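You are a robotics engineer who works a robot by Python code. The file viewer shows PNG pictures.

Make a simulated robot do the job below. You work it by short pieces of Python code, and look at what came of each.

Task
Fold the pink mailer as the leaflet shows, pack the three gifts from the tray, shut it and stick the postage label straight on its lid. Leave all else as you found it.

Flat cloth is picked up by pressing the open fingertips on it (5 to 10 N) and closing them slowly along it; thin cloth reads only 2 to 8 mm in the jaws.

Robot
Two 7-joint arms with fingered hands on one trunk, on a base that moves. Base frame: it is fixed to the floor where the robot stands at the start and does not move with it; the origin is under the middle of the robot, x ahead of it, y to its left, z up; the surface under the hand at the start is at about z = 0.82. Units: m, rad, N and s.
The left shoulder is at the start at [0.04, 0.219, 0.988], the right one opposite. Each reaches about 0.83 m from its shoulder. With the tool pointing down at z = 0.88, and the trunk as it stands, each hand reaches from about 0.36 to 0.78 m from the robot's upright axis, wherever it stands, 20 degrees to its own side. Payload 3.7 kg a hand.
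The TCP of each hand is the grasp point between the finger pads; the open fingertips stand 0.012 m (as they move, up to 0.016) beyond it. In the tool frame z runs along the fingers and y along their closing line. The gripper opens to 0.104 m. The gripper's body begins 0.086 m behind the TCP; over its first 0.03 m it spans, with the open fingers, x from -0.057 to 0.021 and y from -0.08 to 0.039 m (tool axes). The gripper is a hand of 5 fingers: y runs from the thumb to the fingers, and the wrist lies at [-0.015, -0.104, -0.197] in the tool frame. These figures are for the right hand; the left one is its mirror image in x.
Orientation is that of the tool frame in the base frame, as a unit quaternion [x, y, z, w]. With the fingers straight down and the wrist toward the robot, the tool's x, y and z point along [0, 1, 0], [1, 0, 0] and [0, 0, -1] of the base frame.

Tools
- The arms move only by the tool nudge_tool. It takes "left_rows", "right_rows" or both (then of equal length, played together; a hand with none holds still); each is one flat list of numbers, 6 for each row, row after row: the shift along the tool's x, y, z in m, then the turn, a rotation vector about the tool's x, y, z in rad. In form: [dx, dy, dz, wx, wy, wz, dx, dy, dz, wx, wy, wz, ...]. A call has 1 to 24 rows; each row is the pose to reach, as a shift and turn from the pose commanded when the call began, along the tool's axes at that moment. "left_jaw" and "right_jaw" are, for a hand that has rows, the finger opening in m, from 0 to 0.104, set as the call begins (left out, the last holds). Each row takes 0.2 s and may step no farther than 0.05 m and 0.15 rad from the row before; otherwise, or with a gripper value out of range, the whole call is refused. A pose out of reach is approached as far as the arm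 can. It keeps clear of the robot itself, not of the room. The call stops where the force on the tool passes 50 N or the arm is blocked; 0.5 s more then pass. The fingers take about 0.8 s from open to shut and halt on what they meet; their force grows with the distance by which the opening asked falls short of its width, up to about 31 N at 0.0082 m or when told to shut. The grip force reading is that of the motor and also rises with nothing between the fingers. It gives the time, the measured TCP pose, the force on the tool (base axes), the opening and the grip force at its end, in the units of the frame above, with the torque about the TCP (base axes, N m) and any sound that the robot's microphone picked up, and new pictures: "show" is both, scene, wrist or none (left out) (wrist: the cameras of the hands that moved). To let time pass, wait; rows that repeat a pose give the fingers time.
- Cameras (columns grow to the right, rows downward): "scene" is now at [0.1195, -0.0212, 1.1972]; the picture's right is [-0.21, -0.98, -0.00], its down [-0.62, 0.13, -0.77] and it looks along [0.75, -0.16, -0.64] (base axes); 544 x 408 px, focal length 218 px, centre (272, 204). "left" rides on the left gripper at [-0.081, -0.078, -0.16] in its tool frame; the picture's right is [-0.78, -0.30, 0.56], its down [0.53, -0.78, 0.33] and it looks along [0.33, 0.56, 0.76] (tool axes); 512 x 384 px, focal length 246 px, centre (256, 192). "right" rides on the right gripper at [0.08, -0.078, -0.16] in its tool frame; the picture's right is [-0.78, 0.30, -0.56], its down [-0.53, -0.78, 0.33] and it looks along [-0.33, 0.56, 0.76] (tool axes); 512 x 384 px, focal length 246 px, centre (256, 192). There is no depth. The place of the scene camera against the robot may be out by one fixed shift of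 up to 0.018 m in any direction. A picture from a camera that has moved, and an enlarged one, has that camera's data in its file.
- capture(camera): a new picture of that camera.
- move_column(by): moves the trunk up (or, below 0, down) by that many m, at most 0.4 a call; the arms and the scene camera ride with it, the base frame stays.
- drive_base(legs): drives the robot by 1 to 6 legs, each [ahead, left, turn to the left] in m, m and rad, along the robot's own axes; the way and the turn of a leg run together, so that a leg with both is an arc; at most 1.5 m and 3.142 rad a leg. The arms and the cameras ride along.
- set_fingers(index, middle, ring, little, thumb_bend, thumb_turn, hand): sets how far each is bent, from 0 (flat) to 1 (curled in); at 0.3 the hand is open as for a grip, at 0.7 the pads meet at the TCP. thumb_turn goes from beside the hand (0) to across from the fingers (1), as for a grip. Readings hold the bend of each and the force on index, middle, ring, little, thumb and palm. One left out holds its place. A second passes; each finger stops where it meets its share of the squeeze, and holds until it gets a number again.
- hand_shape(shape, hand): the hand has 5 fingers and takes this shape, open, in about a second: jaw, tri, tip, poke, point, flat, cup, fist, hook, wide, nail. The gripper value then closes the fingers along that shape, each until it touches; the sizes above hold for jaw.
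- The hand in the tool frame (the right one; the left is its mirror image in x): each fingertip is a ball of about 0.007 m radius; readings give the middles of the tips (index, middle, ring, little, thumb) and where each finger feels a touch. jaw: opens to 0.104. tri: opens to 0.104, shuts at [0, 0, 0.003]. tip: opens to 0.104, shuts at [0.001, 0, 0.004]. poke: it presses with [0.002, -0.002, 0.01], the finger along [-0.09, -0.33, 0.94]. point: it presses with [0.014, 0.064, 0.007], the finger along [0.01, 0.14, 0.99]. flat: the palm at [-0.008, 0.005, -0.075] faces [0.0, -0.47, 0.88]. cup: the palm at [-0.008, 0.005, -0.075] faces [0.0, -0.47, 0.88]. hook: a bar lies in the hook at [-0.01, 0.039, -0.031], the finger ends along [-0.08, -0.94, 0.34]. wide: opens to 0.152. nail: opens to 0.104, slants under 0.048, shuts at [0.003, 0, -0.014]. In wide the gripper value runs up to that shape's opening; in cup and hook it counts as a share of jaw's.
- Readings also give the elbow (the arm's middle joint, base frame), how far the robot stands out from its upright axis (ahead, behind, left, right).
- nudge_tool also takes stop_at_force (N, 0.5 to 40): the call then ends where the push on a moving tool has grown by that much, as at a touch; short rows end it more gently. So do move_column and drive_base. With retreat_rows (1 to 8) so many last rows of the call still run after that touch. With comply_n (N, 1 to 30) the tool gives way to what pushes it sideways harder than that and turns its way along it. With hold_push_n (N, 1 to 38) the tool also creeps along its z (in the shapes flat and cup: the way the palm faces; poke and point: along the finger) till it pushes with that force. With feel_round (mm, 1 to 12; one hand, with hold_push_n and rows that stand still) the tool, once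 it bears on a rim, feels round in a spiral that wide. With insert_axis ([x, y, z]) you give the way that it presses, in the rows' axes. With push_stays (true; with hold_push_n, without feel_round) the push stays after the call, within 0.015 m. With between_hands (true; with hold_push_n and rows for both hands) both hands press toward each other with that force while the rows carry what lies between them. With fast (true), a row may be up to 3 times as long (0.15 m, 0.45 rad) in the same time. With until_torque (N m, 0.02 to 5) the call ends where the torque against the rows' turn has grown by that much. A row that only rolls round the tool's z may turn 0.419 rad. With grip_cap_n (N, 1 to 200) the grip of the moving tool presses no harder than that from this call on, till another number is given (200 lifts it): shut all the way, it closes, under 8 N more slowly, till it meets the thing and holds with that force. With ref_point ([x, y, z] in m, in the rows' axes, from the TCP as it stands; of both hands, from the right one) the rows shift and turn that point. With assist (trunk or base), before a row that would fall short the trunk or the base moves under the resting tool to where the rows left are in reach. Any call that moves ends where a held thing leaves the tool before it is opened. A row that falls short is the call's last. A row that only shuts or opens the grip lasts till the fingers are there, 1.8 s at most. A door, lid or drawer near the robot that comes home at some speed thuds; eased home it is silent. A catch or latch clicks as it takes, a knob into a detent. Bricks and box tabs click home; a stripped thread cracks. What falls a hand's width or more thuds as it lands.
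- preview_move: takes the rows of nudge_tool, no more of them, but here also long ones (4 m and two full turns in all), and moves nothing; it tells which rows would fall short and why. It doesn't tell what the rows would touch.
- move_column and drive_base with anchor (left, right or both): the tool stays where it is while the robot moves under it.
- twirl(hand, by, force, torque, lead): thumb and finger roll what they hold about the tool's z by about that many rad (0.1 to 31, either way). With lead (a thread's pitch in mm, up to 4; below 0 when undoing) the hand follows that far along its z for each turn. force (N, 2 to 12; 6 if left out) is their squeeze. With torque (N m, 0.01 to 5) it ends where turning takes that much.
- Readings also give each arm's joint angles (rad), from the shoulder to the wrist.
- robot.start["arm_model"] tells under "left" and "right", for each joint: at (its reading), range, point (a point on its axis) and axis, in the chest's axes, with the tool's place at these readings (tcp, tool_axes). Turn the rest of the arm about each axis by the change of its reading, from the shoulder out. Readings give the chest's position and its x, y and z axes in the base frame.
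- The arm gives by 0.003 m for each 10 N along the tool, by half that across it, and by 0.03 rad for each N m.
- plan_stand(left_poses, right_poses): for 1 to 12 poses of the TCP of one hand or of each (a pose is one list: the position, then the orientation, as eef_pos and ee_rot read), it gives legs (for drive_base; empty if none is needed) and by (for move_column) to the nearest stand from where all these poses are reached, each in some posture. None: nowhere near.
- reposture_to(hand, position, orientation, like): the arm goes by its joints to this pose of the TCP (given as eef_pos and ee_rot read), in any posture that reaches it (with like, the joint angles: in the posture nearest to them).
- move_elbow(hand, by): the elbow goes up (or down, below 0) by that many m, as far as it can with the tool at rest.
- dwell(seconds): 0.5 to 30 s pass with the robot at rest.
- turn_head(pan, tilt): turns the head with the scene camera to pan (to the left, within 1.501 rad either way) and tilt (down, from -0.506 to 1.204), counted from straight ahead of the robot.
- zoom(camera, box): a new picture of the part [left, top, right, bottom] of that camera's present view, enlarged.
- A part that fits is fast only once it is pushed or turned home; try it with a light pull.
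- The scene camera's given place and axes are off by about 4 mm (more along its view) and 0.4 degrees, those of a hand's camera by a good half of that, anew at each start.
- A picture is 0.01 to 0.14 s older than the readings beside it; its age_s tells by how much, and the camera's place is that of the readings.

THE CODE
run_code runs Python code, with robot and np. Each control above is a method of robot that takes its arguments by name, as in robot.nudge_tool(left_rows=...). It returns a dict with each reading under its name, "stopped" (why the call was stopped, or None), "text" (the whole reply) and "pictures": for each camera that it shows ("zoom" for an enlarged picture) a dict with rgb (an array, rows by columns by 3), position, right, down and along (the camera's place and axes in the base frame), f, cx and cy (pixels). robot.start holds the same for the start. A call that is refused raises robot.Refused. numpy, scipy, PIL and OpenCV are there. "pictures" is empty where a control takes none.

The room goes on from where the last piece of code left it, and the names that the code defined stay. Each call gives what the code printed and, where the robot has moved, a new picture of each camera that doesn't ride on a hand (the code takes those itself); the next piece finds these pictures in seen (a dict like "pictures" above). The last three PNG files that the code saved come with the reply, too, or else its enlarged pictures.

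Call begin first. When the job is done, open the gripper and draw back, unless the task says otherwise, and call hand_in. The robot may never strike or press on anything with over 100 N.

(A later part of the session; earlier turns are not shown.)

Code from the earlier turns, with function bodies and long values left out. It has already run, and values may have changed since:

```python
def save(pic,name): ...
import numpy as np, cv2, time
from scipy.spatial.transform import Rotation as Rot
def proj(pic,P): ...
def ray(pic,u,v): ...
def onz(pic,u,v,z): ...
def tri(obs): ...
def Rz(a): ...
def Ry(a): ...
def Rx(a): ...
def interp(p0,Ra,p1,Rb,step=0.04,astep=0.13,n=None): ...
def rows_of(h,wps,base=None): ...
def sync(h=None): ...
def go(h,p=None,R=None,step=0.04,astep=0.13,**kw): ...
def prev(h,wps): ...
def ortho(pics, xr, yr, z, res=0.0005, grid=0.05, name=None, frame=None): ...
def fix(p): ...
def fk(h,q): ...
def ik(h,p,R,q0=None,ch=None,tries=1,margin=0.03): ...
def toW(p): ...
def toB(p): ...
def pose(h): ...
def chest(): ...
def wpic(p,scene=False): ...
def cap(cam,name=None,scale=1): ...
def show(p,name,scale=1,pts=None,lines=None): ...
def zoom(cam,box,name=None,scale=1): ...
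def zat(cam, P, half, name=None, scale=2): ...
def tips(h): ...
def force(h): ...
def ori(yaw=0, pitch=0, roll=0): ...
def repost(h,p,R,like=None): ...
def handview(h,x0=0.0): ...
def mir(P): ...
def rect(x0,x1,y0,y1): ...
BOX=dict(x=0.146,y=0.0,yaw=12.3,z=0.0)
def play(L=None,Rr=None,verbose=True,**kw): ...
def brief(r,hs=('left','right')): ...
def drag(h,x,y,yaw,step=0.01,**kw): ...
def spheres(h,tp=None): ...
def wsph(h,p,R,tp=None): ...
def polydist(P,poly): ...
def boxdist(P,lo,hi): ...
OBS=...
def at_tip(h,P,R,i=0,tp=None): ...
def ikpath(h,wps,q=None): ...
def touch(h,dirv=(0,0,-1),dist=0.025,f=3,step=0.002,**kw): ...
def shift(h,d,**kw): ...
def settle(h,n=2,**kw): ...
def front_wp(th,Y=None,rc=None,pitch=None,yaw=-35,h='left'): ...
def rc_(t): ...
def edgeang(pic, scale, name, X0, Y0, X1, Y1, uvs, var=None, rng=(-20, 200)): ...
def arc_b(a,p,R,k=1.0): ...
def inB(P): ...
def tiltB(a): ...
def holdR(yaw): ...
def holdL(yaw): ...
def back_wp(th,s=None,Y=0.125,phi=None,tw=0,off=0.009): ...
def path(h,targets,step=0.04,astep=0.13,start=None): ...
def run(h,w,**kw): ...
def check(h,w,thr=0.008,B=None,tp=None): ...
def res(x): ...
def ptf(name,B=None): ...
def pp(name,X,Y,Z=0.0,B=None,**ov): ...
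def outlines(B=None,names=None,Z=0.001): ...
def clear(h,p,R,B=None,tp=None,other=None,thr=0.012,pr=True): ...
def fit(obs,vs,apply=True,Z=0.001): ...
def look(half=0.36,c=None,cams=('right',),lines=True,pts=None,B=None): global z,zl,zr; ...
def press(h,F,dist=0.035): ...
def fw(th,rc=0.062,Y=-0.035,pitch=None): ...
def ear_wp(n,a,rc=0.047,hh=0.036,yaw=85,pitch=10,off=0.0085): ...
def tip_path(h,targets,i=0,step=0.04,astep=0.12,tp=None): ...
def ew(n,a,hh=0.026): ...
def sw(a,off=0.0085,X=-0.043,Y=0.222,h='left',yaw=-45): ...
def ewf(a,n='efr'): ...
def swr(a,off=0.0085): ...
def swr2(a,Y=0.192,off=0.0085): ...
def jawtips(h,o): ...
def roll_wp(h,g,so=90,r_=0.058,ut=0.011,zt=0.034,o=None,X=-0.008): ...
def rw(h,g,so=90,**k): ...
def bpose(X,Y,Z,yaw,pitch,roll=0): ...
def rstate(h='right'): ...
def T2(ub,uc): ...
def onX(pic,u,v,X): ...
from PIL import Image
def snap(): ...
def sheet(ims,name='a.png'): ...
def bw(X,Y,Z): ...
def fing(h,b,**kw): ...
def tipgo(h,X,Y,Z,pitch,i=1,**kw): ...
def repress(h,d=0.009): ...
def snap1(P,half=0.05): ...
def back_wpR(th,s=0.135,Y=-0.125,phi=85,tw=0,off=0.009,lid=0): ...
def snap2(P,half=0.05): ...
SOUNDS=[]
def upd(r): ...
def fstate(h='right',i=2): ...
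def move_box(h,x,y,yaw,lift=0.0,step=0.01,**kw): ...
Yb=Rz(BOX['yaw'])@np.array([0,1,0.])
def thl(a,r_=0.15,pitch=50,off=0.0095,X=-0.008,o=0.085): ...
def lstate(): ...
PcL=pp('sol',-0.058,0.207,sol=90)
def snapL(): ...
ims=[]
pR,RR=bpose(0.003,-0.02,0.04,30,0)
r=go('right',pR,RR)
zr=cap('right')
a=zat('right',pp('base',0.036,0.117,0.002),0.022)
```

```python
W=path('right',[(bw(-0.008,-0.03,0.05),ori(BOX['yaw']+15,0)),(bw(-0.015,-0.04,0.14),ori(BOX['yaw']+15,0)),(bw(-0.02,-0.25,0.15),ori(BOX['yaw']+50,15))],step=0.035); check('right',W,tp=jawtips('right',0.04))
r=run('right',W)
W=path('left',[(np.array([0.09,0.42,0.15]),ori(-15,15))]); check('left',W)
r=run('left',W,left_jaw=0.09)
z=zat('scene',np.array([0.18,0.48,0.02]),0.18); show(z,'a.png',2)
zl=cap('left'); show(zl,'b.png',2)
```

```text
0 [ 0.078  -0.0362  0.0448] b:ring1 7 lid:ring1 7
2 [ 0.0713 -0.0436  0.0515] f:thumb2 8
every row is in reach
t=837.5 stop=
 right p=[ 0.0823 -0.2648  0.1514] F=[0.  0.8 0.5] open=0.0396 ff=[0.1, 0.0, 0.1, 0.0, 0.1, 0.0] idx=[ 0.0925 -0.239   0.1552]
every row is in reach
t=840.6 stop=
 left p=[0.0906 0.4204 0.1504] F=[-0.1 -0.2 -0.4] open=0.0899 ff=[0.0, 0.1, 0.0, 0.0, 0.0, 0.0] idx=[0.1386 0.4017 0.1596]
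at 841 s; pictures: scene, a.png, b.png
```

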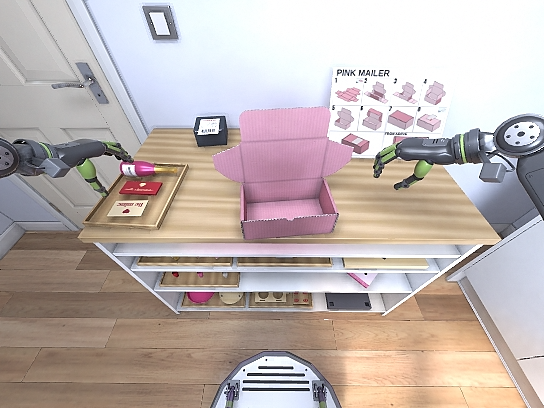

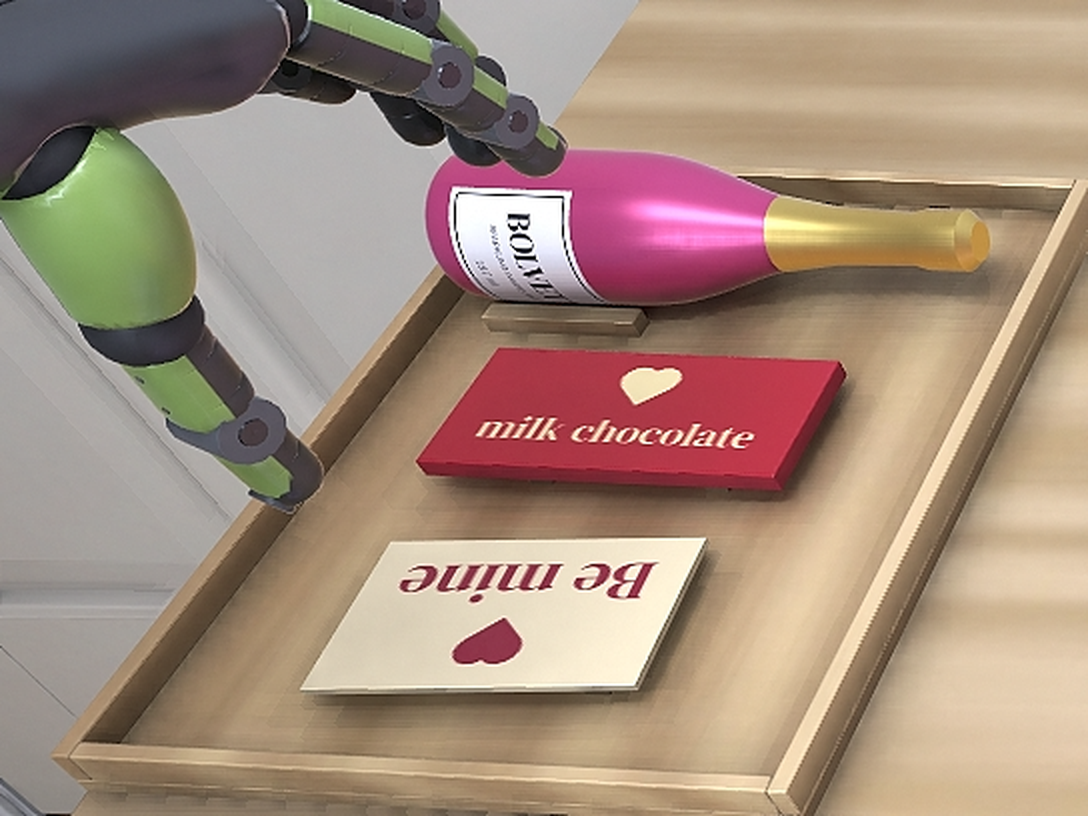

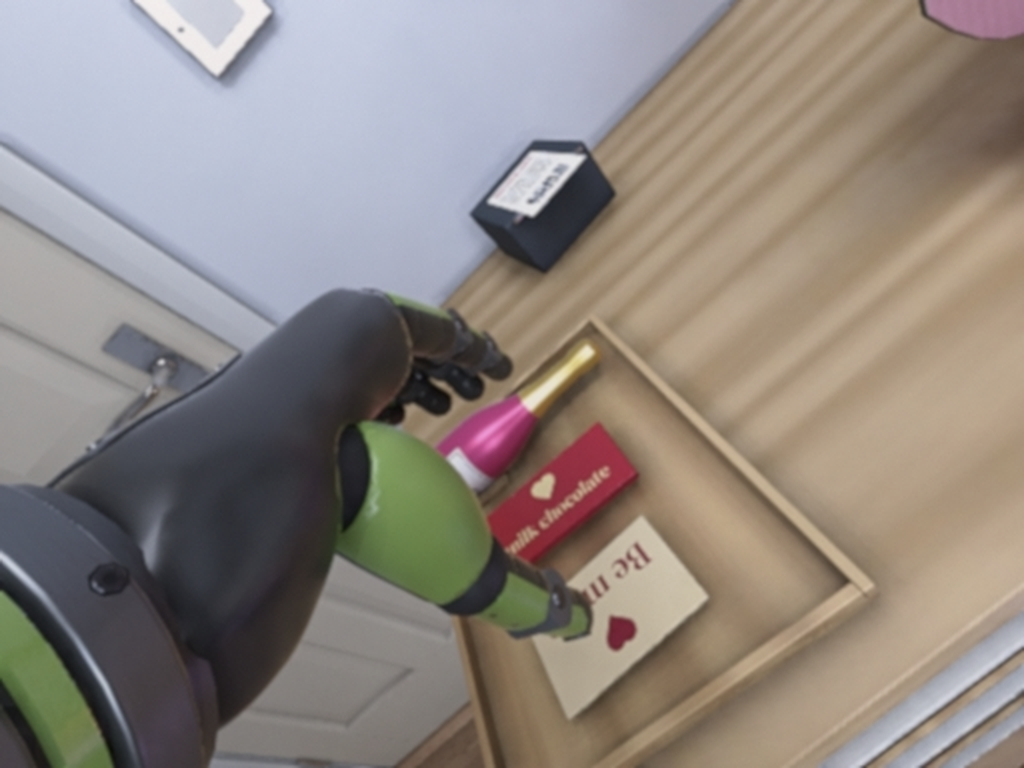

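```python
zA=z
W=path('left',[(np.array([0.10,0.56,0.14]),ori(-5,10))]); check('left',W)
r=run('left',W)
z=zat('scene',np.array([0.18,0.48,0.02]),0.18); show(z,'a.png',2)
zl=zoom('left',[230,130,470,370]); show(zl,'b.png',2)
print(zl['rgb'].shape)
```

```text
every row is in reach
t=841.9 stop=
 left p=[0.0986 0.5619 0.14  ] F=[-0.7 -0.5 -0.1] open=0.0899 ff=[0.1, 0.0, 0.0, 0.1, 0.1, 0.0] idx=[0.1497 0.552  0.1448]
(384, 512, 3)
at 842 s; pictures: scene, a.png, b.png
```

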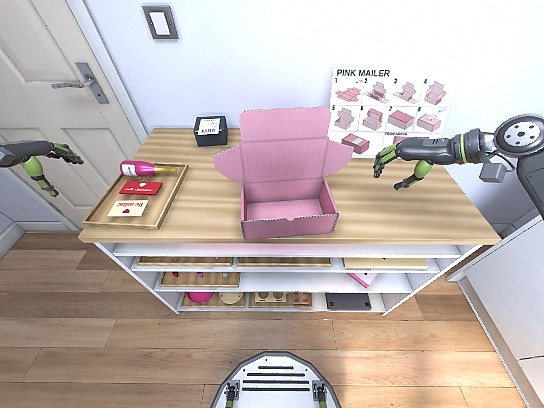

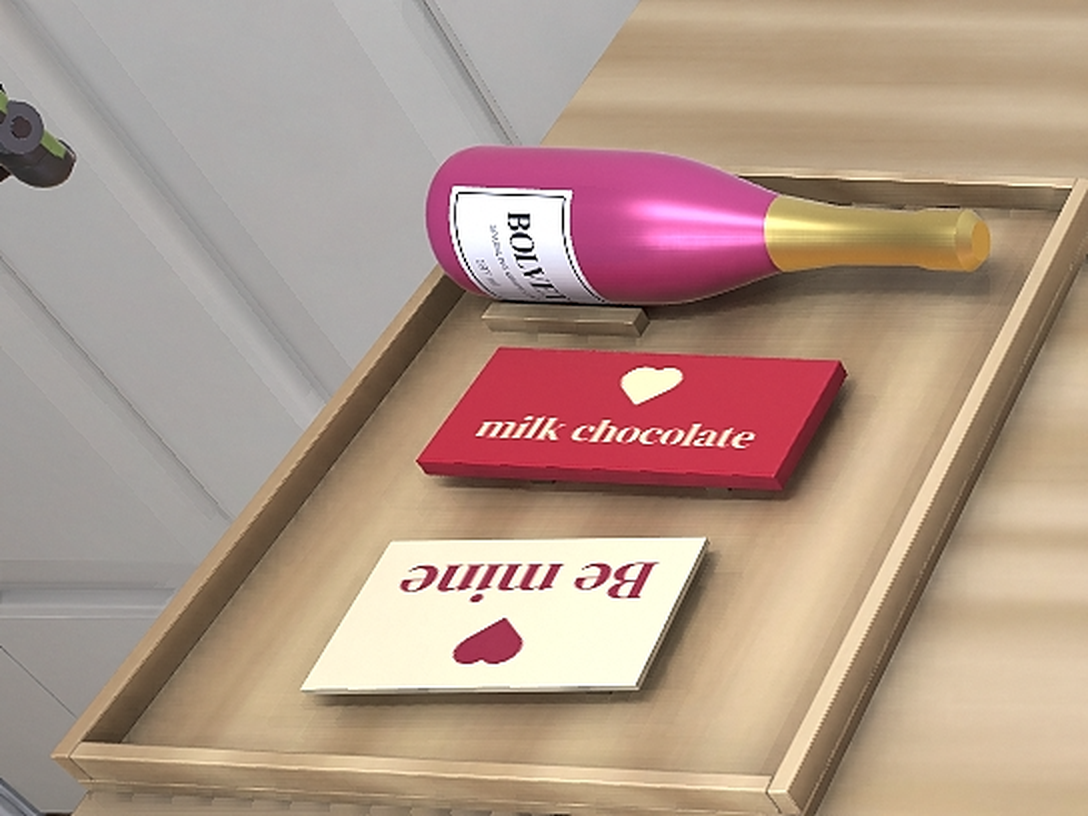

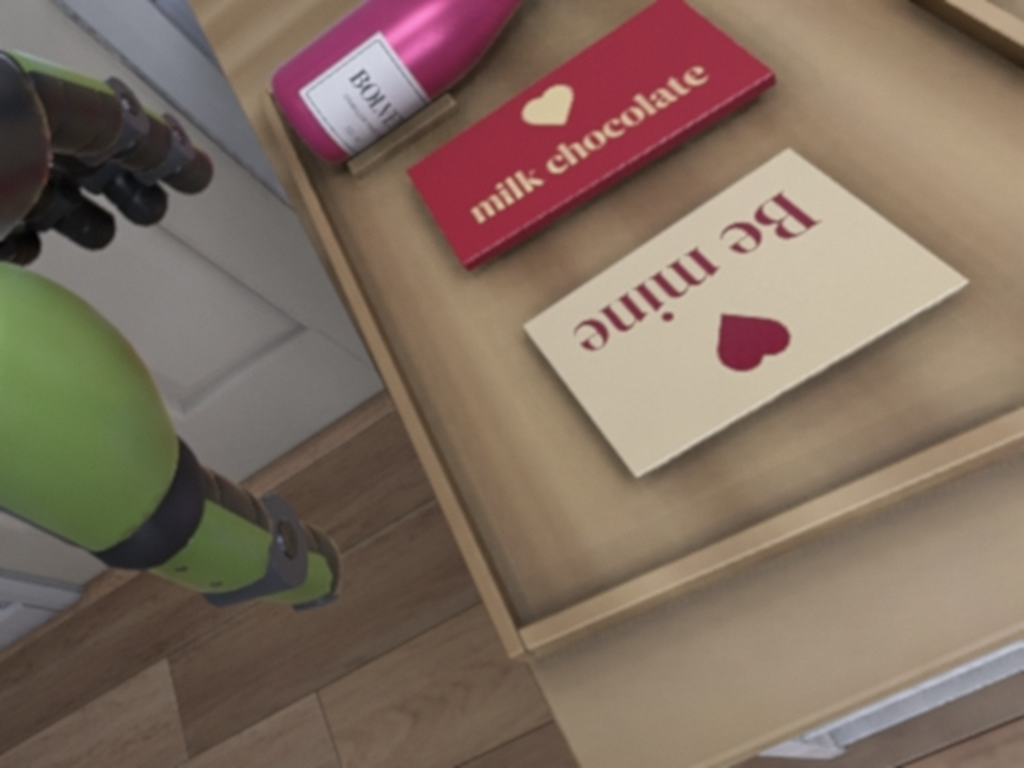

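```python
zl2=zoom('left',[270,60,450,195]); show(zl2,'c.png',2)
def TT(a,ua,b,ub,s=2):
    P,e=tri([(a,ua[0]/s,ua[1]/s),(b,ub[0]/s,ub[1]/s)]); return P,max(e)
G={}
for n,ua,ub in [('card FL',(302,688),(637,474)),('card FR',(638,687),(968,282)),('card BR',(707,537),(790,148)),('card BL',(390,541),(524,326)),
  ('choc FL',(417,461),(467,264)),('choc FR',(779,477),(775,76)),('choc BL',(500,348),(408,171)),('choc FL low',(424,474),(470,270)),('choc heart',(639,404),(570,122)),
  ('tray FL top',(53,753),(512,657)),('chock R',(634,321),(455,99)),('chock L',(483,319),(350,170)),('label TL',(452,186),(299,94)),('label TR',(573,190),(380,32))]:
    P,e=TT(z,ua,zl,ub); G[n]=P; print(n,P.round(4),'%.4f'%e)
```

```text
card FL [0.0674 0.509  0.0115] 0.0013
card FR [0.0694 0.4085 0.0112] 0.0008
card BR [0.1293 0.4101 0.0122] 0.0007
card BL [0.1276 0.5115 0.0106] 0.0011
choc FL [0.1593 0.5156 0.0147] 0.0009
choc FR [0.1538 0.3954 0.0138] 0.0010
choc BL [0.2156 0.5143 0.0128] 0.0006
choc FL low [0.1597 0.5165 0.0086] 0.0005
choc heart [0.1855 0.4529 0.0156] 0.0008
tray FL top [0.0406 0.5684 0.0134] 0.0025
chock R [0.2379 0.4798 0.0065] 0.0002
chock L [0.2434 0.5374 0.0031] 0.0010
label TL [0.2587 0.5319 0.0491] 0.0002
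label TR [0.2552 0.4878 0.0508] 0.0001
at 842 s; pictures: c.png
```

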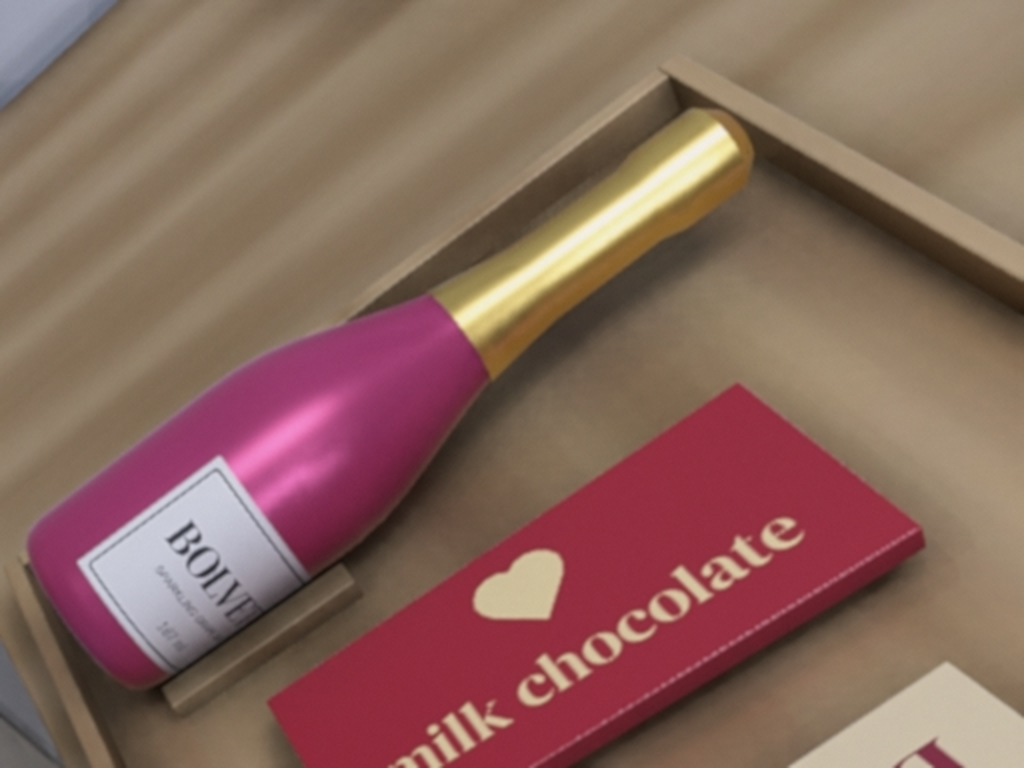

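```python
W=path('left',[(np.array([0.19,0.40,0.14]),ori(25,20))]); check('left',W)
r=run('left',W)
zl3=cap('left'); show(zl3,'a.png',2)
```

```text
every row is in reach
t=843.9 stop=
 left p=[0.1922 0.4021 0.141 ] F=[-0.4  0.1 -0.6] open=0.0899 ff=[0.1, 0.0, 0.1, 0.0, 0.0, 0.0] idx=[0.2401 0.4183 0.1546]
at 844 s; pictures: scene, a.png
```

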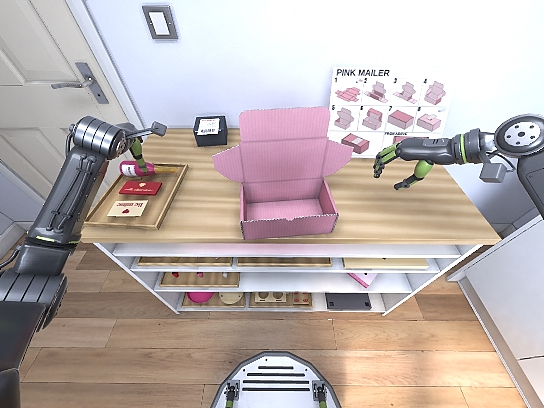

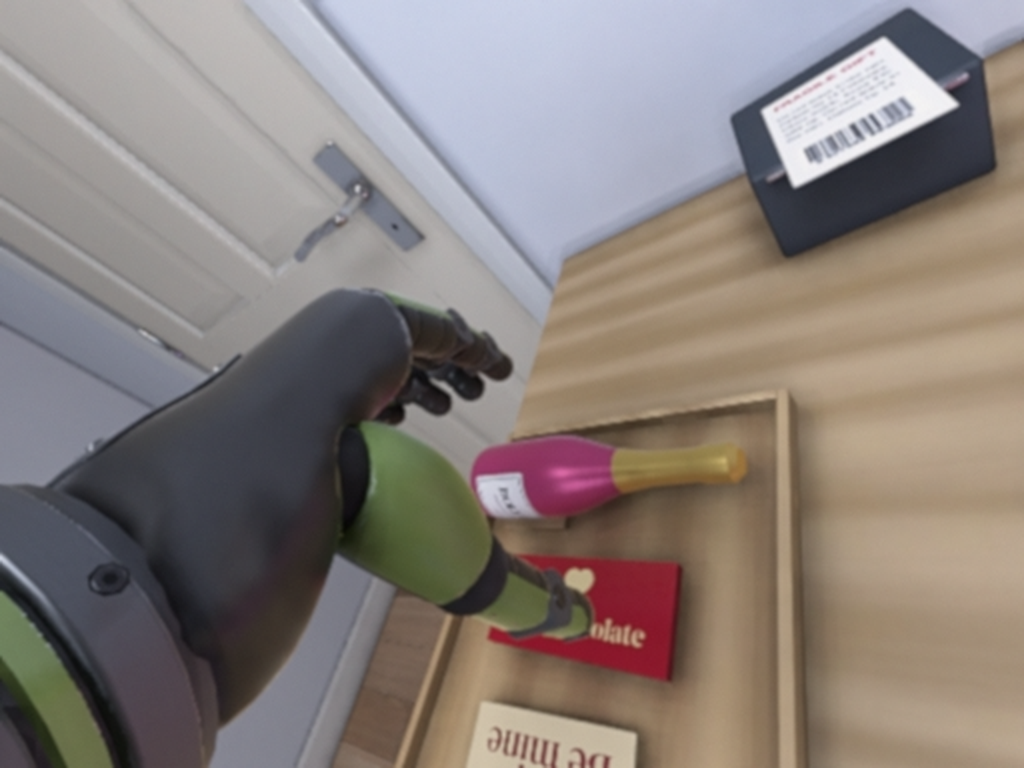

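```python
zl4=zoom('left',[225,190,405,384]); show(zl4,'a.png',2)
zlab=zoom('left',[360,0,512,135]); show(zlab,'b.png',2)
for n,ua,ub in [('card BR',(636,733),(790,148)),('card BL',(482,701),(524,326)),('choc FR',(668,679),(775,76)),('choc FL',(488,638),(467,264))]:
    P,e=TT(zl3,ua,zl,ub); print(n,P.round(4),'%.4f'%e)
for n,ua,ub in [('choc BR',(679,562),(739,383)),('label TR',(521,472),(222,456)),('label TL',(476,476),(79,561)),('chock R top',(565,518),(345,563))]:
    P,e=TT(zl3,ua,zl2,ub); print(n,P.round(4),'%.4f'%e)
```

```text
card BR [0.1276 0.4117 0.0156] 0.0008
card BL [0.1248 0.5118 0.0147] 0.0005
choc FR [0.1515 0.3972 0.0169] 0.0007
choc FL [0.1572 0.516  0.0181] 0.0010
choc BR [0.2063 0.3944 0.018 ] 0.0006
label TR [0.2507 0.4879 0.0553] 0.0008
label TL [0.2522 0.53   0.0562] 0.0008
chock R top [0.2385 0.48   0.0119] 0.0004
at 844 s; pictures: a.png, b.png
```

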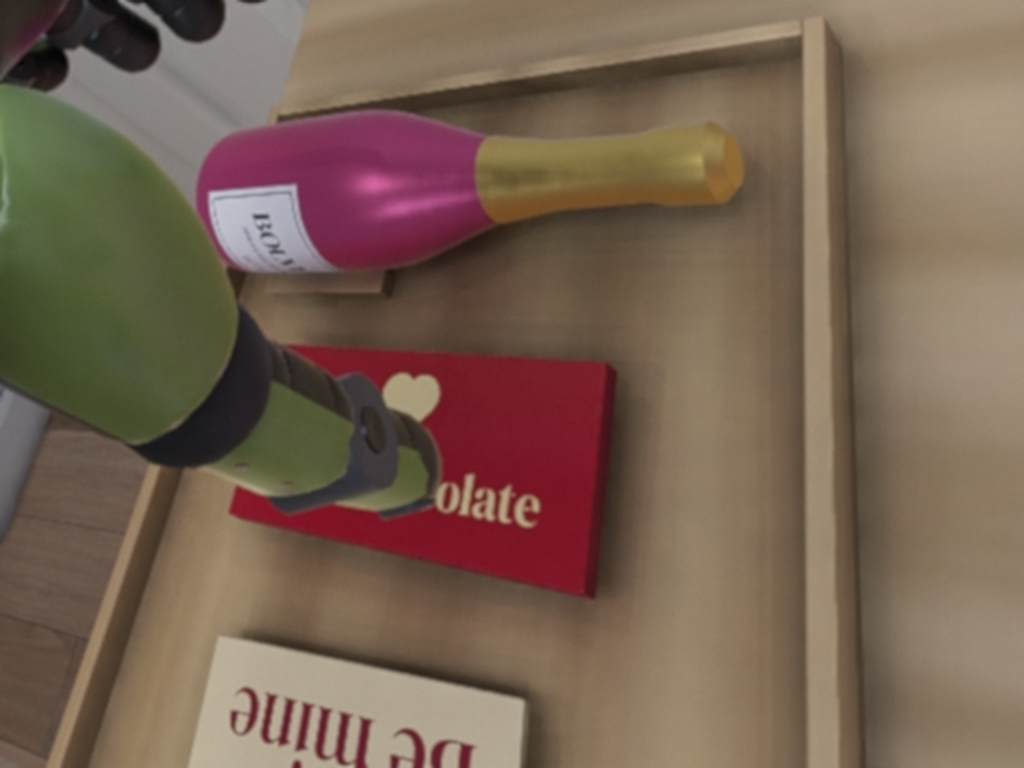

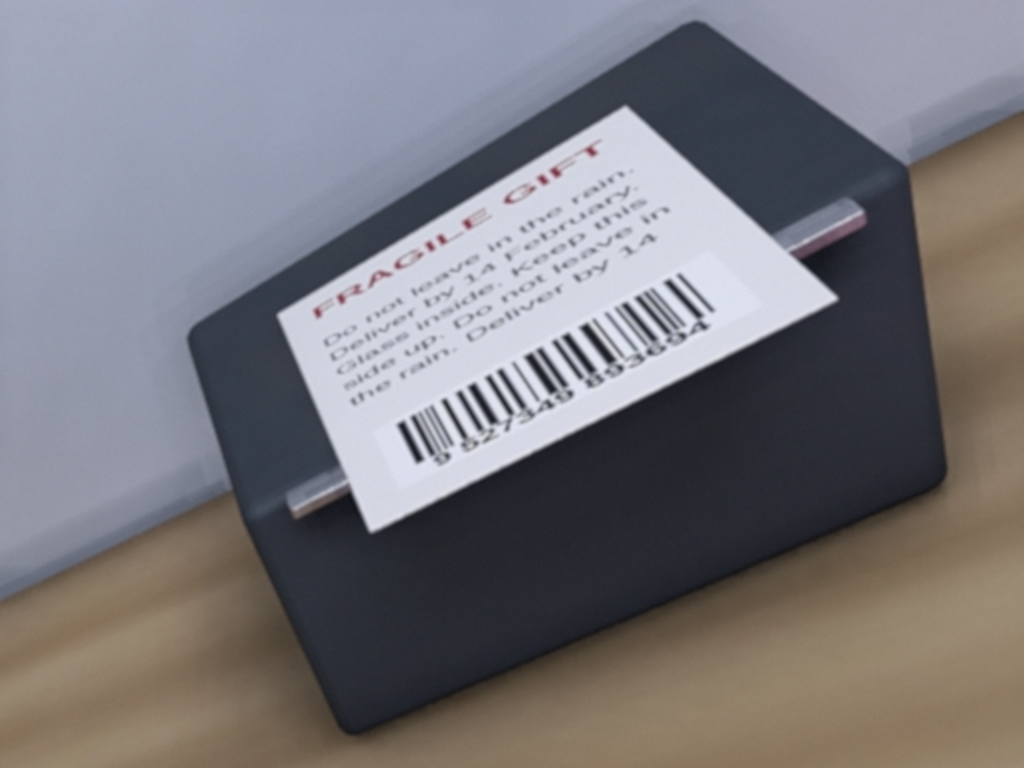

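```python
Pt,e=TT(zl4,(734,166),zl2,(730,140)); print('tip',Pt,e)
Pn,e=TT(zl4,(490,180),zl2,(460,337)); print('neck',Pn,e)
ax=(Pn-Pt)/np.linalg.norm(Pn-Pt); print(ax)
def raydist(pic,u,v,P,ax):
    o,d=ray(pic,u/2,v/2); n=np.cross(d,ax); n/=np.linalg.norm(n); s=np.linalg.lstsq(np.c_[d,-ax],P-o,rcond=None)[0]; return abs((o-P)@n).round(4),(P+ax*s[1]).round(4)
for pic,uv in [(zl4,(340,112)),(zl4,(340,271)),(zl2,(120,455)),(zl2,(270,600)),(zl2,(75,655)),(z,(560,147)),(z,(600,305))]: print(raydist(pic,*uv,Pn,ax))
CH=np.array([0.1818,0.4552]); chy=-2.8
def lvl(yaw,pitch=0.0): return ori(yaw,pitch+0.8,0)@Rot.from_rotvec([0,-0.02,0]).as_matrix()
pg=np.r_[CH,0.017]+Rz(chy)@np.array([0.001,-0.027,0])
W=path('left',[(pg+[0,0,0.08],lvl(chy)),(pg,lvl(chy)),(pg+[0,0,0.13],lvl(chy)),(bw(-0.02,0.1,0.15),lvl(0))],step=0.05); print(len(W)); check('left',W,tp=jawtips('left',0.068))
for P,R in [(bw(-0.005,-0.062,0.013),lvl(BOX['yaw'])),(bw(-0.02,-0.04,0.018),lvl(BOX['yaw'],-12)),(np.array([0.265,0.485,0.033]),ori(-3,15)),(bw(0.012,0.035,0.035),ori(BOX['yaw'],15))]:
    e,q,el=ik('left',P,R); print('%.4f'%e,np.round(q,2)); r=robot.preview_move(left_rows=rows_of('left',[(P,R)])); print(r['text'].split('\n')[0][:300])
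```

```text
tip [0.2541 0.3577 0.0303] 0.0003805588508296345
neck [0.2555 0.4278 0.0339] 0.0009239212779448618
[0.0198 0.9985 0.051 ]
(np.float64(0.0277), array([0.2565, 0.4804, 0.0366]))
(np.float64(0.0255), array([0.2566, 0.4862, 0.0369]))
(np.float64(0.0244), array([0.2571, 0.5081, 0.038 ]))
(np.float64(0.0274), array([0.2569, 0.4983, 0.0375]))
(np.float64(0.0107), array([0.2578, 0.5466, 0.04  ]))
(np.float64(0.0239), array([0.2569, 0.4983, 0.0375]))
(np.float64(0.0298), array([0.2566, 0.4855, 0.0369]))
18
5 [0.1815 0.4282 0.057 ] bottle:littletip -4
6 [0.1815 0.4282 0.017 ] table:thumbtip 4 tray:thumbtip -21 bottle:littletip -4
7 [0.1815 0.4282 0.0603] bottle:littletip -4
15 [0.08   0.1705 0.1504] dl:middle2 -7
every row is in reach
0.0000 [ 0.75 -0.15 -0.91  1.45 -0.04 -1.65  1.  ]
every row is in reach
0.0000 [ 0.79 -0.13 -0.82  1.44  0.15 -1.78  0.94]
every row is in reach
0.0002 [ 1.07  0.61 -0.45  0.53  1.12 -0.75 -0.58]
every row is in reach
0.0000 [ 0.63  0.12 -0.89  1.81 -0.19 -1.6   0.95]
every row is in reach
at 844 s; pictures: scene
```

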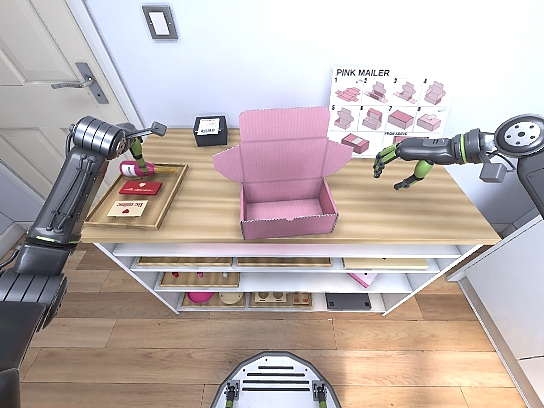

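```python
OBS['tray']=([0.03,0.335,0],[0.31,0.575,0.006]); OBS['bottle']=([0.231,0.475,0],[0.286,0.55,0.06]); OBS['neck']=([0.24,0.355,0],[0.275,0.475,0.05])
pg=np.r_[CH,0.017]+Rz(chy)@np.array([0.0,-0.034,0]); Rg=lvl(chy)
r=run('left',path('left',[(pg+[0,0,0.08],Rg),(pg+[0,0,0.022],Rg)],step=0.03),left_jaw=0.07)
r=settle('left',2); print(tips('left'))
zl=zoom('left',[200,130,420,380]); show(zl,'b.png',2,pts=[np.r_[t[:2],0.018] for t in tips('left')])
z=zat('scene',pg,0.09); show(z,'a.png',2,pts=[np.r_[t[:2],0.018] for t in tips('left')])
```

```text
t=845.9 stop=
 left p=[0.1802 0.4252 0.0397] F=[-0.1 -1.1  0.2] open=0.0695 ff=[0.1, 0.0, 0.0, 0.0, 0.0, 0.0] idx=[0.222  0.4176 0.0363]
t=846.5 stop=
 left p=[0.1802 0.4252 0.0393] F=[ 0.  -0.4 -0.3] open=0.0695 ff=[0.0, 0.0, 0.1, 0.0, 0.0, 0.0] idx=[0.222  0.4176 0.036 ]
[[0.222  0.4176 0.036 ]
 [0.223  0.4342 0.0355]
 [0.2244 0.4514 0.0394]
 [0.227  0.4655 0.0522]
 [0.1371 0.4267 0.0361]]
at 847 s; pictures: scene, b.png, a.png
```

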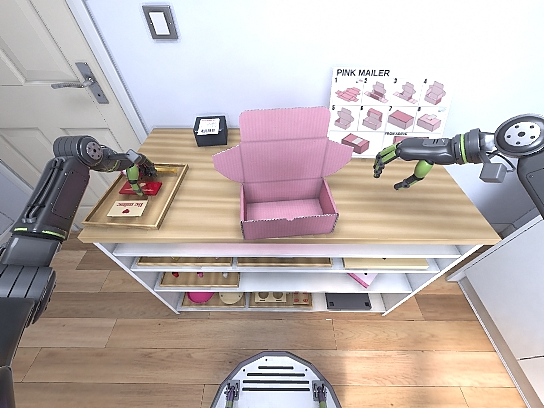

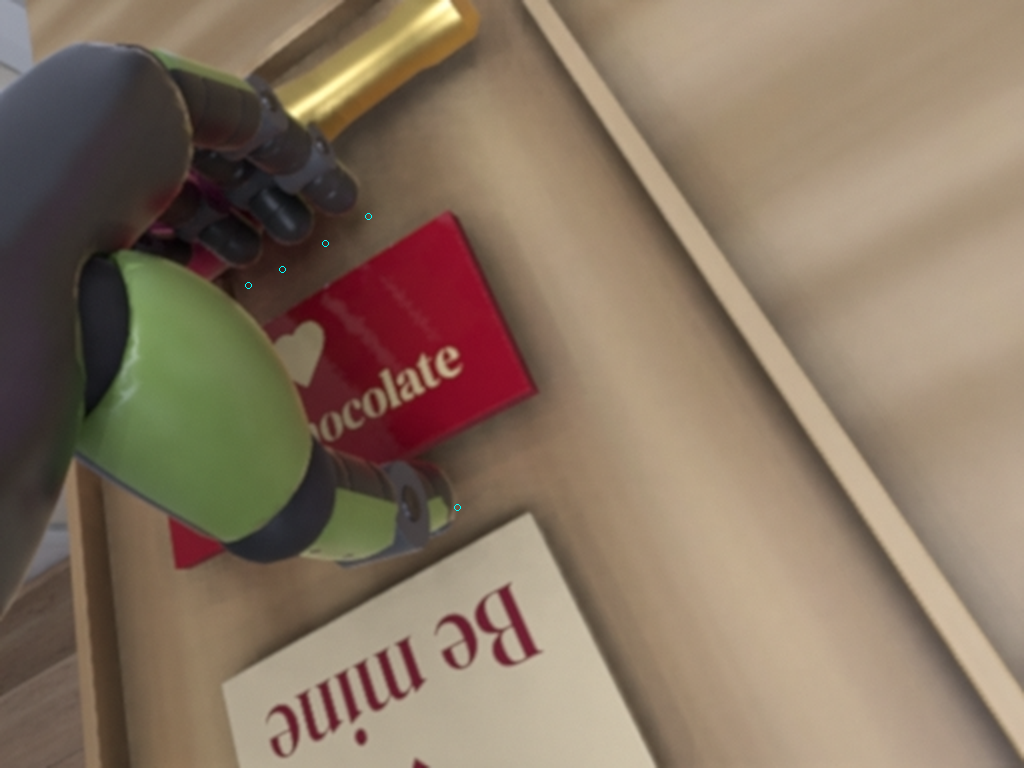

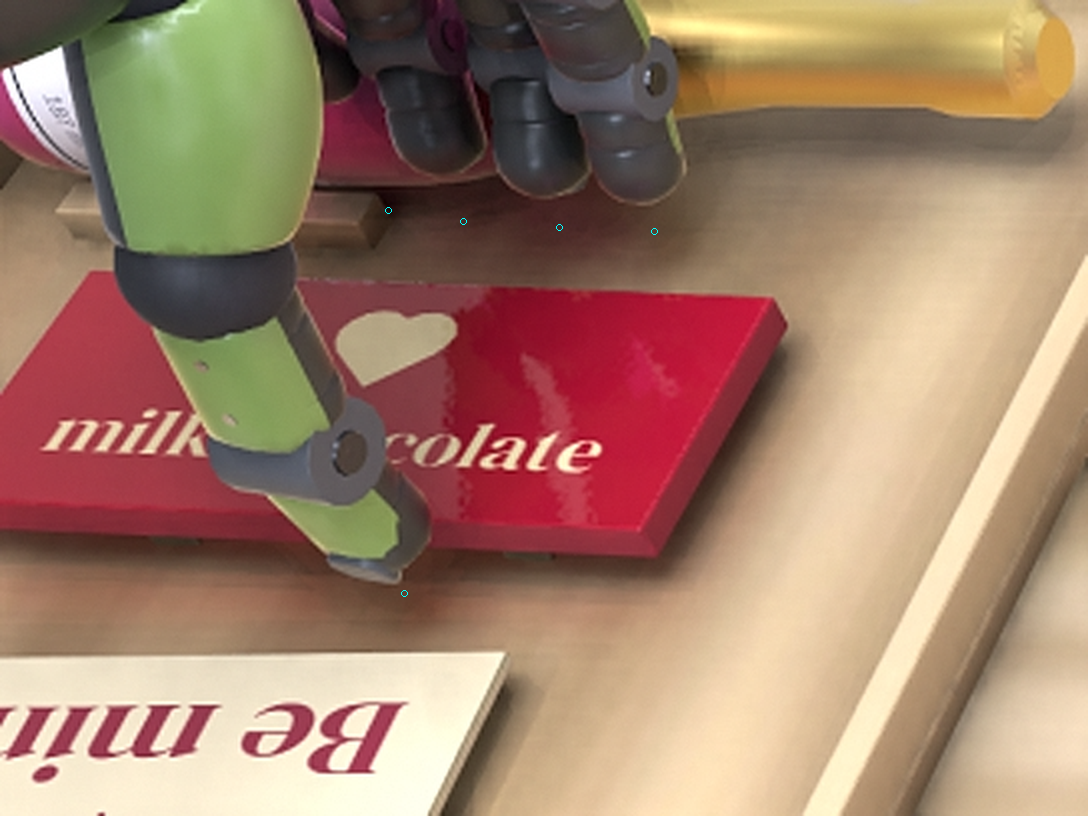

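```python
r=shift('left',[0.002,0,0],verbose=False)
r=settle('left',2,left_jaw=0.066,verbose=False)
r=touch('left',dist=0.03,f=2); print(r.get('left_touch'),tips('left')[:,2])
```

```text
! left err 0.0094 0.008
t=850.8 stop=stopped in row 12 (left hand): the force on the tool changed by as muc
 left p=[0.1798 0.4228 0.018 ] F=[-1.1  0.2  0.1] open=0.0662 ff=[0.0, 0.0, 0.9, 0.1, 0.4, 0.0] idx=[0.2197 0.4149 0.0144]
[None, None, [0.0306, 0.0575, -0.019], None, [-0.0042, -0.0461, 0.0113]] [0.0144 0.0141 0.0183 0.0307 0.0145]
at 851 s; pictures: scene
```

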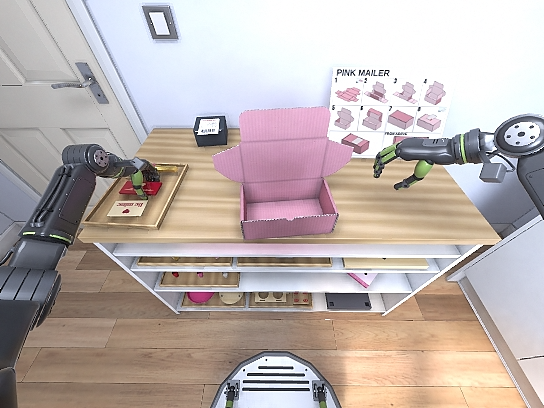

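```python
r=shift('left',[0,0,0.0005],verbose=False)
r=settle('left',5,left_jaw=0.03,grip_cap_n=12); print(r.get('left_touch'))
r=shift('left',[-0.004,0,0.045],step=0.008); print(r.get('left_touch'))
zl=cap('left'); show(zl,'b.png',2)
z=zat('scene',pose('left')[0],0.14); show(z,'a.png',2)
```

```text
t=852.8 stop=
 left p=[0.1818 0.4215 0.0199] F=[ 1.   0.7 -0.4] open=0.0483 ff=[6.9, 3.5, 1.5, 0.0, 12.6, 0.0] idx=[0.2127 0.4138 0.0158]
[[-0.0059, 0.0266, 0.0041], [0.0104, 0.0262, 0.0041], [0.0278, 0.0252, 0.0002], None, [-0.001, -0.0293, 0.0035]]
t=854.4 stop=
 left p=[0.1772 0.4237 0.0628] F=[ 0.1 -0.3 -1.1] open=0.0483 ff=[6.7, 3.6, 1.6, 0.0, 11.7, 0.0] idx=[0.2081 0.4161 0.0588]
[[-0.0066, 0.0262, 0.0037], [0.0106, 0.0258, 0.0041], [0.0268, 0.0264, 0.0002], None, [0.0006, -0.029, 0.0034]]
at 854 s; pictures: scene, b.png, a.png
```

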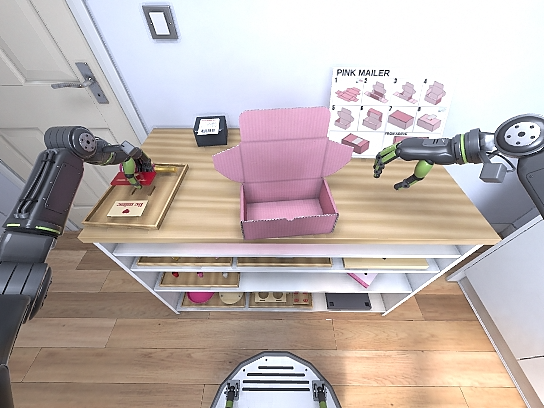

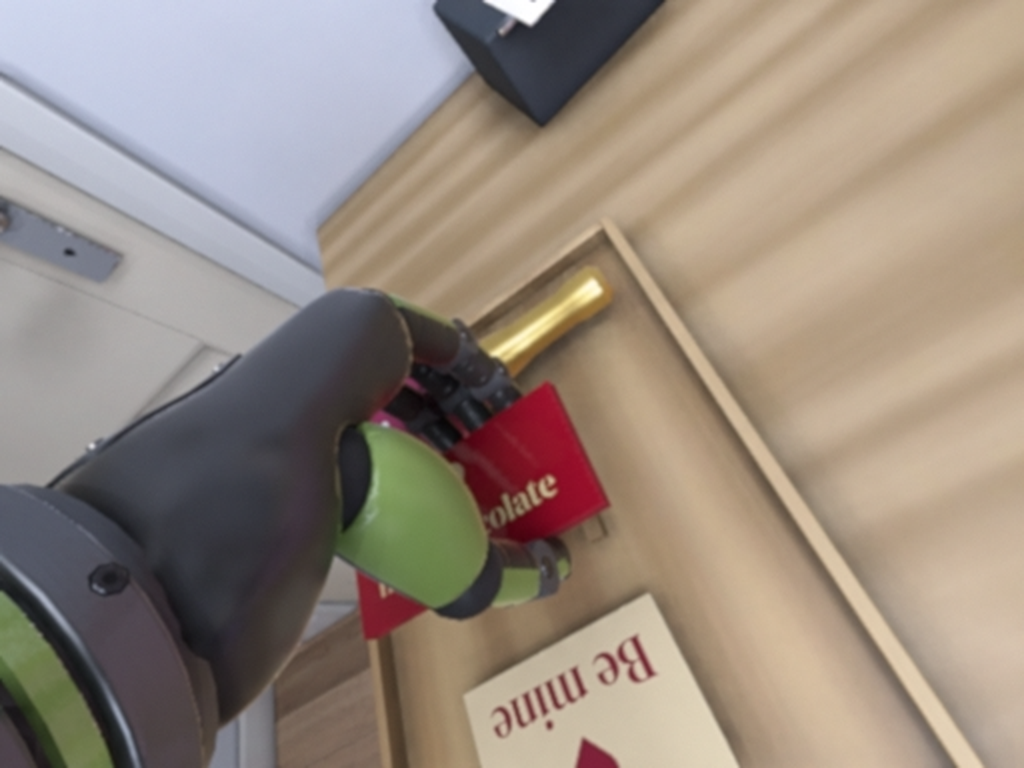

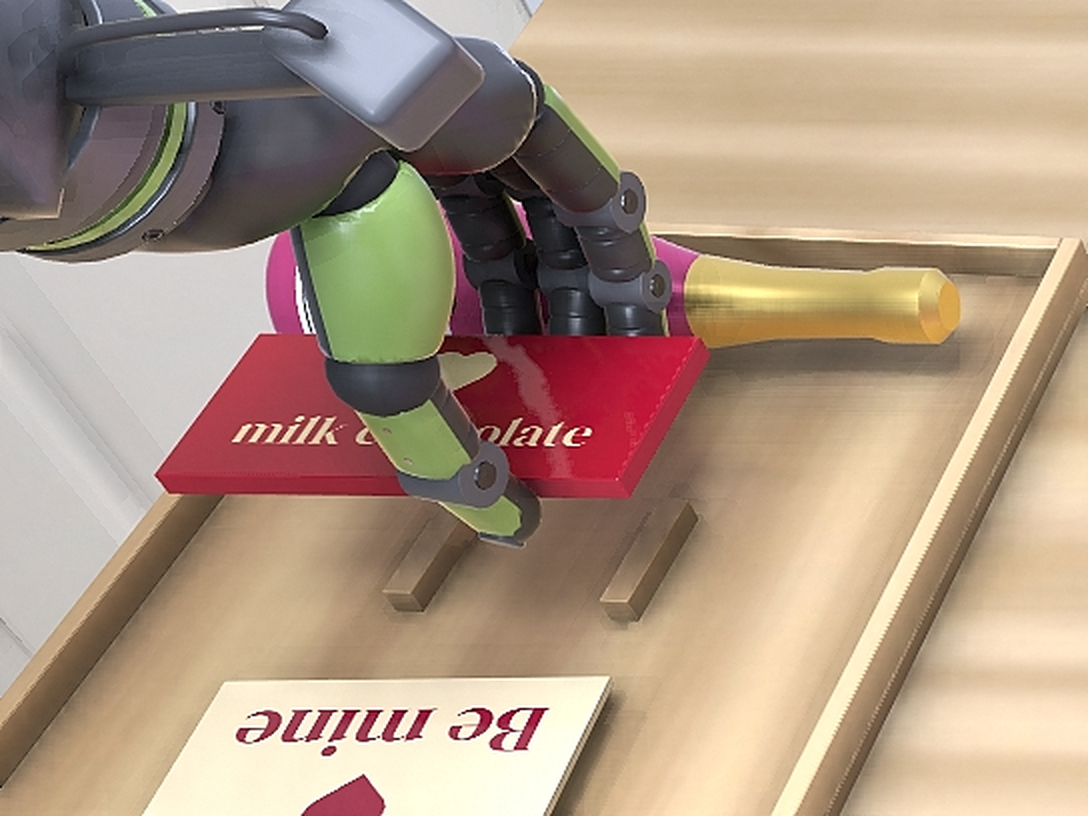

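```python
r=go('left',np.array([0.12,0.38,0.15]),lvl(0),step=0.025)
z=zat('scene',pp('base',0.0,0,0.06),0.19); show(z,'a.png',2,lines=outlines(None,['base','f','b','lid','dl','dr']))
```

```text
t=855.9 stop=
 left p=[0.1211 0.3812 0.1494] F=[-0.2  0.   0.4] open=0.0483 ff=[6.8, 3.5, 1.4, 0.1, 11.6, 0.1] idx=[0.1523 0.3746 0.1456]
at 856 s; pictures: scene, a.png
```

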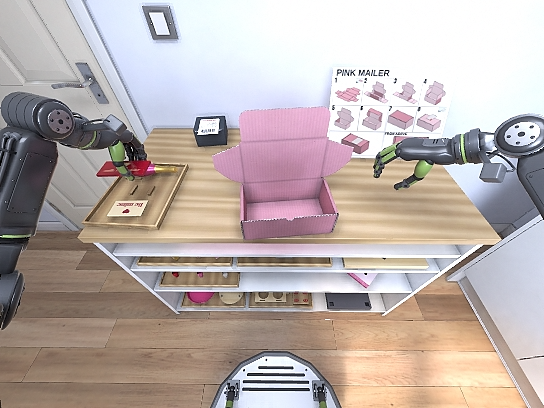

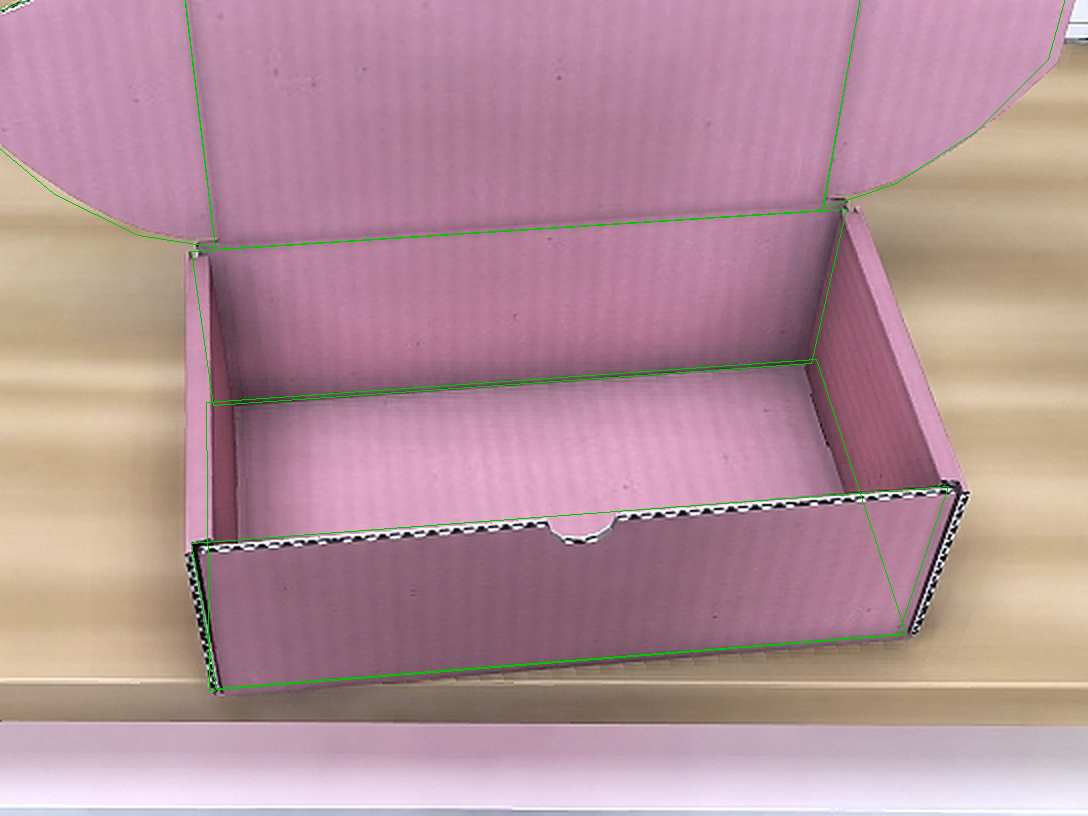

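```python
fit([(z,2,'base',-0.0685,-0.1245,914,634),(z,2,'base',-0.0685,0.1245,217,694),(z,2,'f',-0.151,-0.122,955,489),(z,2,'f',-0.151,0.122,200,549),(z,2,'f',-0.151,0,581,520)],['x','y','yaw','f'],Z=0)
Yb=Rz(BOX['yaw'])@np.array([0,1,0.]); Xb=Rz(BOX['yaw'])@np.array([1,0,0.])
Rp=lvl(BOX['yaw'])
W=path('left',[(bw(-0.012,0.22,0.14),lvl(-15)),(bw(-0.012,0.05,0.135),lvl(-5)),(bw(-0.004,-0.064,0.13),Rp),(bw(-0.003,-0.064,0.035),Rp)],step=0.03); print(len(W)); check('left',W)
```

```text
{'x': 0.0771, 'y': -0.0147, 'yaw': 6.2121, 'f': 89.7228} res mm [0.9 0.2 0.7 0.4 0.9]
21
20 [ 0.081  -0.0787  0.0365] f:thumb1 3
every row is in reach
at 856 s; pictures: scene
```

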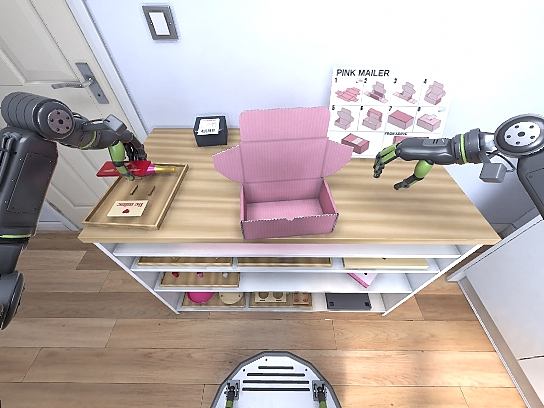

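```python
r=run('left',W); r=settle('left',1,verbose=False); print(inB(pose('left')[0]))
r=touch('left',dist=0.028,f=1.5); print(r.get('left_touch'),inB(tips('left')))
look(half=0.19,c=pp('base',0.0,0,0.06),cams=('left',),lines=False)
```

```text
t=860.5 stop=
 left p=[ 0.0792 -0.0808  0.0405] F=[-0.4  0.7  0.1] open=0.0477 ff=[6.8, 3.3, 1.2, 0.0, 11.7, 0.0] idx=[ 0.1108 -0.084   0.0366]
[[-0.006  -0.0647  0.0386]]
 ! left err 0.0073 0.007
t=864.5 stop=stopped in row 14 (left hand): the force on the tool changed by as muc
 left p=[ 0.0806 -0.0786  0.0158] F=[ 0.2  1.1 -0.7] open=0.0477 ff=[6.7, 3.5, 1.6, 0.0, 11.9, 0.0] idx=[ 0.1123 -0.0818  0.0119]
[[-0.0059, 0.026, 0.0041], [0.0115, 0.0254, 0.0035], [0.0275, 0.0252, 0.0011], None, [-0.0003, -0.0288, 0.0037]] [[ 0.0278 -0.0705  0.0104]
 [ 0.029  -0.0531  0.0111]
 [ 0.0281 -0.0361  0.0124]
 [ 0.024  -0.0215  0.0262]
 [-0.0367 -0.0636  0.0109]]
at 865 s; pictures: scene, a.png, c.png
```

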